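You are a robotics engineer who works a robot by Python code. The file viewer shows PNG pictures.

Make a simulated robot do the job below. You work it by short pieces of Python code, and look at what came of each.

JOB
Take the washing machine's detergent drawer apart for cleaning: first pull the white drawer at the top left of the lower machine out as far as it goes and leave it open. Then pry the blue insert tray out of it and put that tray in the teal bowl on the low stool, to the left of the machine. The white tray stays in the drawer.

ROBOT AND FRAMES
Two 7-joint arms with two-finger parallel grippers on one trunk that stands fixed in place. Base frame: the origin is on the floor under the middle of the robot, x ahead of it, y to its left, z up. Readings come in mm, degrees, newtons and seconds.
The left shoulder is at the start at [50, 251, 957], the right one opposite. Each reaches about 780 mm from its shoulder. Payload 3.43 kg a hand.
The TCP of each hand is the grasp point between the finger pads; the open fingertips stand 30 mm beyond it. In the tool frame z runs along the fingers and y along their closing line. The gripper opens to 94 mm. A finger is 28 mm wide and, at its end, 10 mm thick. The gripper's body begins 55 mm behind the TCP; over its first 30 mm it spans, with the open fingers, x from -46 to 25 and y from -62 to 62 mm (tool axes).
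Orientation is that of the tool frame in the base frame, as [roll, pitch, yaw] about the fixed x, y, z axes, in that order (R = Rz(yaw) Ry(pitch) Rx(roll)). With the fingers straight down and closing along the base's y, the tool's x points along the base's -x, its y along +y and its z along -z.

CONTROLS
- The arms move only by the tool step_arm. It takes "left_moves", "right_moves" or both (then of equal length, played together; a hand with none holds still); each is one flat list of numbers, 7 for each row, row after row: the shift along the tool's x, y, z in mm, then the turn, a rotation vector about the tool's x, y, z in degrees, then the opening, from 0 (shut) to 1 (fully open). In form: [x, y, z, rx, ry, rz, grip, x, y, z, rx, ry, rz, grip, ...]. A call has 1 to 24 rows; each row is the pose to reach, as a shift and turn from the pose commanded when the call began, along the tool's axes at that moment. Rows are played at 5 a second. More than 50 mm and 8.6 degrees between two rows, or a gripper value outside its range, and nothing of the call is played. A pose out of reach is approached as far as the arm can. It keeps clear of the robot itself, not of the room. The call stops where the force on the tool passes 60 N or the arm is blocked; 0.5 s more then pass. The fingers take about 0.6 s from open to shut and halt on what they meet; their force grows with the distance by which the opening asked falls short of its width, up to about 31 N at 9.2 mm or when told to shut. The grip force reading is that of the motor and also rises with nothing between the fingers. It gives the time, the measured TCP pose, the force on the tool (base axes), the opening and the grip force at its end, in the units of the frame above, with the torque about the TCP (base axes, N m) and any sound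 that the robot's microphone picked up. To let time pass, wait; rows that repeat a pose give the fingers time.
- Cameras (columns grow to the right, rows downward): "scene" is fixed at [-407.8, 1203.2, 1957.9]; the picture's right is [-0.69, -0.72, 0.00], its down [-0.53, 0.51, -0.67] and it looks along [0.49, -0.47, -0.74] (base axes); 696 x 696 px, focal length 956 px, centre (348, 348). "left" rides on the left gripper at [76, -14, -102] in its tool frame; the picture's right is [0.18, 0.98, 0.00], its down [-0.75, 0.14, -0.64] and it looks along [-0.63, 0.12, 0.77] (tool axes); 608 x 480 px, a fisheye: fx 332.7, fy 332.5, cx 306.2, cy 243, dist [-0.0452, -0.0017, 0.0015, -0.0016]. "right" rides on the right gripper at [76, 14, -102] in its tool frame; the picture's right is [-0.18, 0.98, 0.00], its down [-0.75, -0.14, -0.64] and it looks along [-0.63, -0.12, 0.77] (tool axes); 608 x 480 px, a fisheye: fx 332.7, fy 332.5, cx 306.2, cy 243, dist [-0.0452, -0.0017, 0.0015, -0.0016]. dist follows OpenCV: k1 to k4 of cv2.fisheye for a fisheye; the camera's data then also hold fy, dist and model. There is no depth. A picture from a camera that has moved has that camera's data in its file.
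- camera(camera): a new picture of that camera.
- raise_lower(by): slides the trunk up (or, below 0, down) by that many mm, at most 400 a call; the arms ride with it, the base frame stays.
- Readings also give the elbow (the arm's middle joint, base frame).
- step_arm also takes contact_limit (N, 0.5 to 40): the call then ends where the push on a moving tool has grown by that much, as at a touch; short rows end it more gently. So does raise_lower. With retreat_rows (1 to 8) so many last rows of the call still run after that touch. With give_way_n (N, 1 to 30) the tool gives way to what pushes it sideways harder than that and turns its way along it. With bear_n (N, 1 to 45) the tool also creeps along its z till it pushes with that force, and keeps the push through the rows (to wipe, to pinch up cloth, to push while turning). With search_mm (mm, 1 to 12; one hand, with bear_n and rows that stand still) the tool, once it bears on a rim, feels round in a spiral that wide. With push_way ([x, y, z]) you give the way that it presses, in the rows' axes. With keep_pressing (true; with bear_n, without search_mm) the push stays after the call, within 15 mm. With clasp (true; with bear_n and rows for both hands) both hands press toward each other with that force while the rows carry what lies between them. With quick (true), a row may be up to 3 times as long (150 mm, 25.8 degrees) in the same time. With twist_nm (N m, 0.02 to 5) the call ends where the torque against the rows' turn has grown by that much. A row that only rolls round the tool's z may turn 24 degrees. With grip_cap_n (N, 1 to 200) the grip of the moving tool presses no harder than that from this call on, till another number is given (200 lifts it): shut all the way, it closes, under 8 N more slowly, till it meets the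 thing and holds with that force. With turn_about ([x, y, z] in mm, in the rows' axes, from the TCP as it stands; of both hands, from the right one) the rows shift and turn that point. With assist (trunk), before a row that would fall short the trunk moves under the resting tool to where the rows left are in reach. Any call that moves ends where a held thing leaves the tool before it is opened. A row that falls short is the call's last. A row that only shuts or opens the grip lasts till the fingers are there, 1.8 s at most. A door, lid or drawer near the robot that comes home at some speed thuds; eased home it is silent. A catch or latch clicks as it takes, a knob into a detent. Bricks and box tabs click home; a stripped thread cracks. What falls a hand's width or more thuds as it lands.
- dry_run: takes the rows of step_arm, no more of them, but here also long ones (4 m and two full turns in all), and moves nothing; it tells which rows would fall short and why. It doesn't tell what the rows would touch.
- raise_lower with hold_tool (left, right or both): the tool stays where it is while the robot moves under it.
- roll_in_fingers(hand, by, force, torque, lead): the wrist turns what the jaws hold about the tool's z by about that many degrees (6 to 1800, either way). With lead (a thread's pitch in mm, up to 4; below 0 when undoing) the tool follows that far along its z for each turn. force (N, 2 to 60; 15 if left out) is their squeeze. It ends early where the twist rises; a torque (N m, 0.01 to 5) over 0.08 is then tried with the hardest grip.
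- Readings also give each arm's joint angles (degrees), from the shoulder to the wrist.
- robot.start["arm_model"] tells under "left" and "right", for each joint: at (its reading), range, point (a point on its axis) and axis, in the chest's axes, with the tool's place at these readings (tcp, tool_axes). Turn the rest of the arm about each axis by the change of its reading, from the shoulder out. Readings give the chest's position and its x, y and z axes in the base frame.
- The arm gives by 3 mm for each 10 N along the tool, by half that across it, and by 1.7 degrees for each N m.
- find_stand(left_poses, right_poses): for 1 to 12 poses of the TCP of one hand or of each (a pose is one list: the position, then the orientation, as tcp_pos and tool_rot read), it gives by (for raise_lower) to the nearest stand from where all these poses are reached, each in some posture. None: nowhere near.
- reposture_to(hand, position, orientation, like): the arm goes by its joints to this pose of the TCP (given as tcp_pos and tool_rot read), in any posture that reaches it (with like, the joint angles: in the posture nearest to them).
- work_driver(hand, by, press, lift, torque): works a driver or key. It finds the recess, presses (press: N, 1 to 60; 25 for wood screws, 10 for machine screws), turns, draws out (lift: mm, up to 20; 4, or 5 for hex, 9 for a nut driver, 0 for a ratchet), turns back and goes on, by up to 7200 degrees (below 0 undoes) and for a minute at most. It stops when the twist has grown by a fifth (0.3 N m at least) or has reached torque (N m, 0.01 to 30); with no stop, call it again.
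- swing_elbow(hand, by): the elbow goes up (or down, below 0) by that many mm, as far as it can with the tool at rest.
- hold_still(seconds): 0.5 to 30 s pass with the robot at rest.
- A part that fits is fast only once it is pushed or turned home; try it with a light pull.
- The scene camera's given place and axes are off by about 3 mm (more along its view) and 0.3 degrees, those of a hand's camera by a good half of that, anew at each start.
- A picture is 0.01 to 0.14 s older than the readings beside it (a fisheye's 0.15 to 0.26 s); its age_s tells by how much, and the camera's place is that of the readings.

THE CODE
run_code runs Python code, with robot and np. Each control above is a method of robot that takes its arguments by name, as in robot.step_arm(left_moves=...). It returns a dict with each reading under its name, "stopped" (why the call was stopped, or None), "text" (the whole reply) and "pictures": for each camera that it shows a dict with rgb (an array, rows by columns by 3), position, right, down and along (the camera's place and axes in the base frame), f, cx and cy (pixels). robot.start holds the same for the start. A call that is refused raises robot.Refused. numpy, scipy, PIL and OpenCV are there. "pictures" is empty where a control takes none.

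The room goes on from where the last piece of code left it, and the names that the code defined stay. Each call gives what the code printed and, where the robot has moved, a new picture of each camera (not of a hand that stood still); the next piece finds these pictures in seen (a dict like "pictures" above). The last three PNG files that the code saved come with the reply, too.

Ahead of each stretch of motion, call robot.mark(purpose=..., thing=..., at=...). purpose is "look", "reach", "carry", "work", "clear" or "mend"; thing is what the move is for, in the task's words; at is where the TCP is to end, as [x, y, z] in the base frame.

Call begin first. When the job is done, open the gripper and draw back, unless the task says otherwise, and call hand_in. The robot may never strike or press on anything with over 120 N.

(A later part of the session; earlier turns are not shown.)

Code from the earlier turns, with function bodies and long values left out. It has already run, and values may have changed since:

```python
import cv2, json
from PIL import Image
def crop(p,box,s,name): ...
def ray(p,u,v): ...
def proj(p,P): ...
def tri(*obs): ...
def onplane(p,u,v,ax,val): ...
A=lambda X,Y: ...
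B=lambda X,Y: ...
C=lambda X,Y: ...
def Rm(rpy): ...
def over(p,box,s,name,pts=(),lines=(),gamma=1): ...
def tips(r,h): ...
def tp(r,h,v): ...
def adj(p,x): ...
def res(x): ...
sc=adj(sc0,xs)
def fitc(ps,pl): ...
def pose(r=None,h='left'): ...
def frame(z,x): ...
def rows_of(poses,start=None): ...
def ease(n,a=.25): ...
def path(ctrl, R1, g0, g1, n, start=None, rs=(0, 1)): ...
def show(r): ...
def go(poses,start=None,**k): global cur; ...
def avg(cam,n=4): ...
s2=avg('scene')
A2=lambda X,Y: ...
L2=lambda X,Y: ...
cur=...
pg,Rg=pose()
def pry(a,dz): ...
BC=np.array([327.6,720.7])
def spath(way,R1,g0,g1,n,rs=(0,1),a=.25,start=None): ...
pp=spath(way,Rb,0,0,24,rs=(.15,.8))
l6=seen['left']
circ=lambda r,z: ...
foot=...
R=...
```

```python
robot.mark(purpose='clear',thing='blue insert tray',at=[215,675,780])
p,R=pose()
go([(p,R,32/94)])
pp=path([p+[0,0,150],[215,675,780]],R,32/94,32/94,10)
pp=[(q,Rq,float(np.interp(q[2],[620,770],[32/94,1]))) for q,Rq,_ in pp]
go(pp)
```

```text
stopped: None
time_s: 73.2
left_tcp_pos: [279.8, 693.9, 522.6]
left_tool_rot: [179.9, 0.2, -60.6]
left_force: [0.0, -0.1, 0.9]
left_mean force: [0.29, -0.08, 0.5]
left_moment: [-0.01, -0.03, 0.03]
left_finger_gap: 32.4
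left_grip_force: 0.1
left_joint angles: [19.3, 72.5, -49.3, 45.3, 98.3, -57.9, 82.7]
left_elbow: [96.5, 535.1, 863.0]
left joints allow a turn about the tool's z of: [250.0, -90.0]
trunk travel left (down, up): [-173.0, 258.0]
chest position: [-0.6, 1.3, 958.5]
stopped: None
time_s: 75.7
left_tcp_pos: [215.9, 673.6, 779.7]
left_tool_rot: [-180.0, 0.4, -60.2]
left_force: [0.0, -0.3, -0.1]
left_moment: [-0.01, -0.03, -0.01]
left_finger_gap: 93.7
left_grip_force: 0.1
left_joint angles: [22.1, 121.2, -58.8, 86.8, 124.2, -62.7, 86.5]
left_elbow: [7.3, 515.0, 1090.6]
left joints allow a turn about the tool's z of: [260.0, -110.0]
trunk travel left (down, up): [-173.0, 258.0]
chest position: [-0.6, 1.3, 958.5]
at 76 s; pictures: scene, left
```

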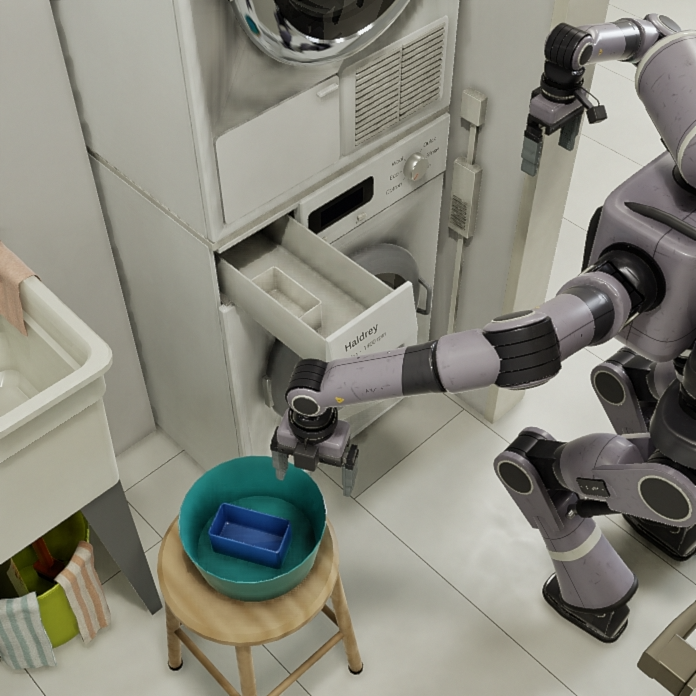

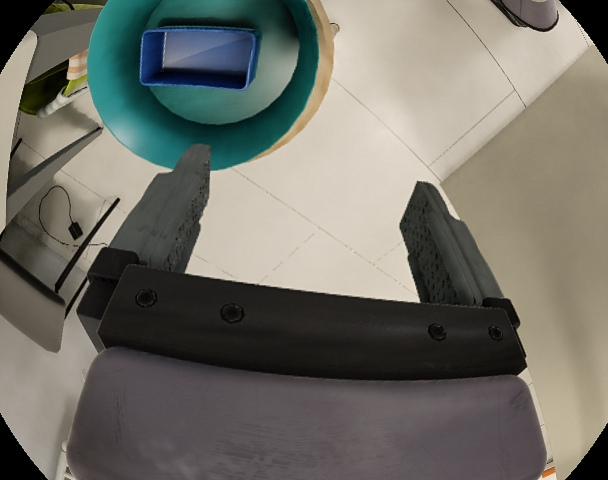

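```python
s3=avg('scene',3)
box=(210,200,420,370)
im=np.concatenate([np.array(Image.fromarray(s['rgb']).crop(box).resize((840,680),Image.BICUBIC)) for s in (s2,s3)],1)
Image.fromarray(im).save('a.png')
def shift(a,b,box):
    g=lambda s:cv2.cvtColor(s['rgb'][box[1]:box[3],box[0]:box[2]],cv2.COLOR_RGB2GRAY).astype(np.float32)
    return cv2.findTransformECC(g(a),g(b),np.eye(2,3,dtype=np.float32),cv2.MOTION_TRANSLATION)[1][:,2]
print('drawer corner',shift(s2,s3,(312,328,340,358)),'white tray',shift(s2,s3,(248,272,280,300)),'bowl',shift(sc,s3,(175,570,290,610)))
```

```text
drawer corner [-0.3 -0.5] white tray [ 0.  -0.1] bowl [0.3 0.4]
at 79 s; pictures: a.png
```

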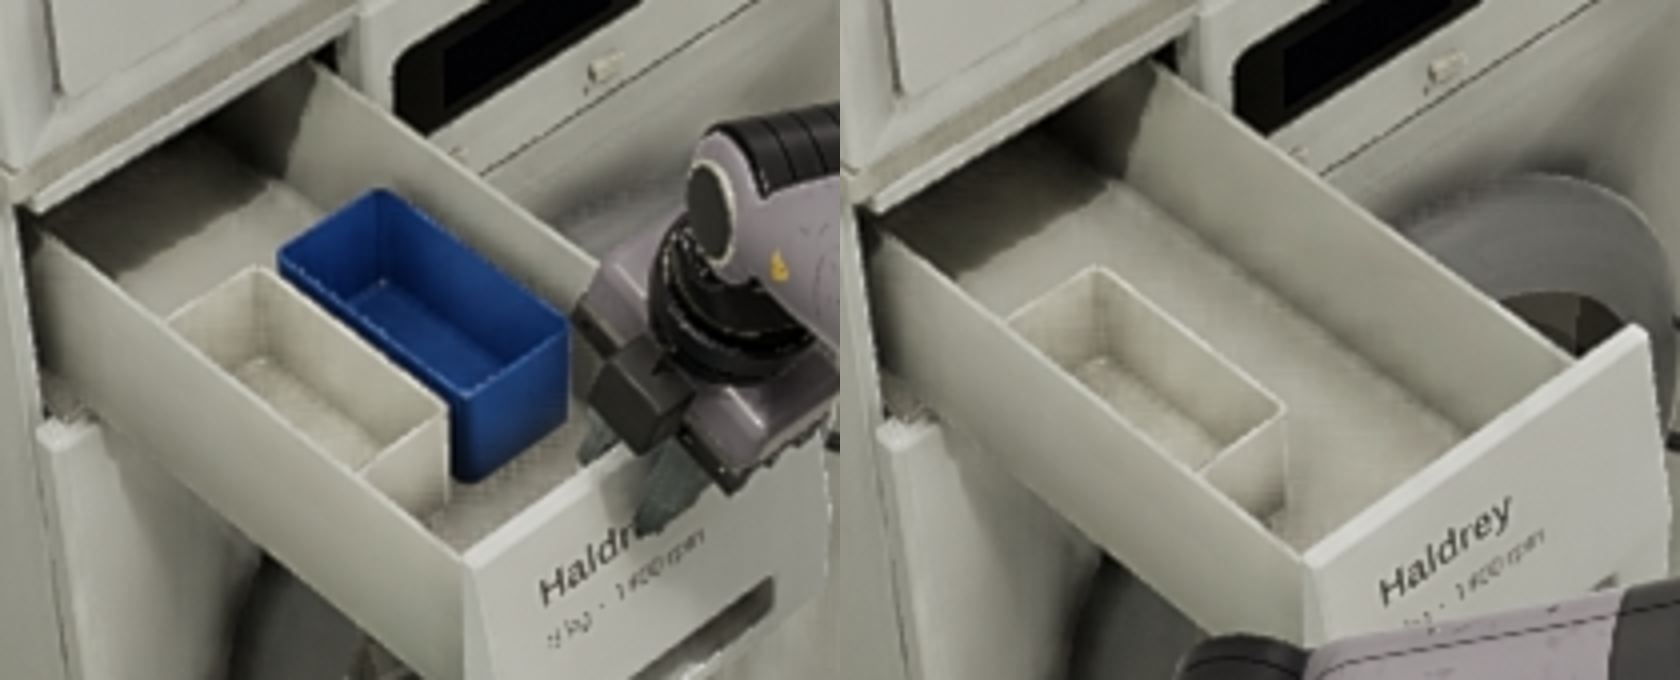

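Request:
hand_in()

```text
Handed in.
```

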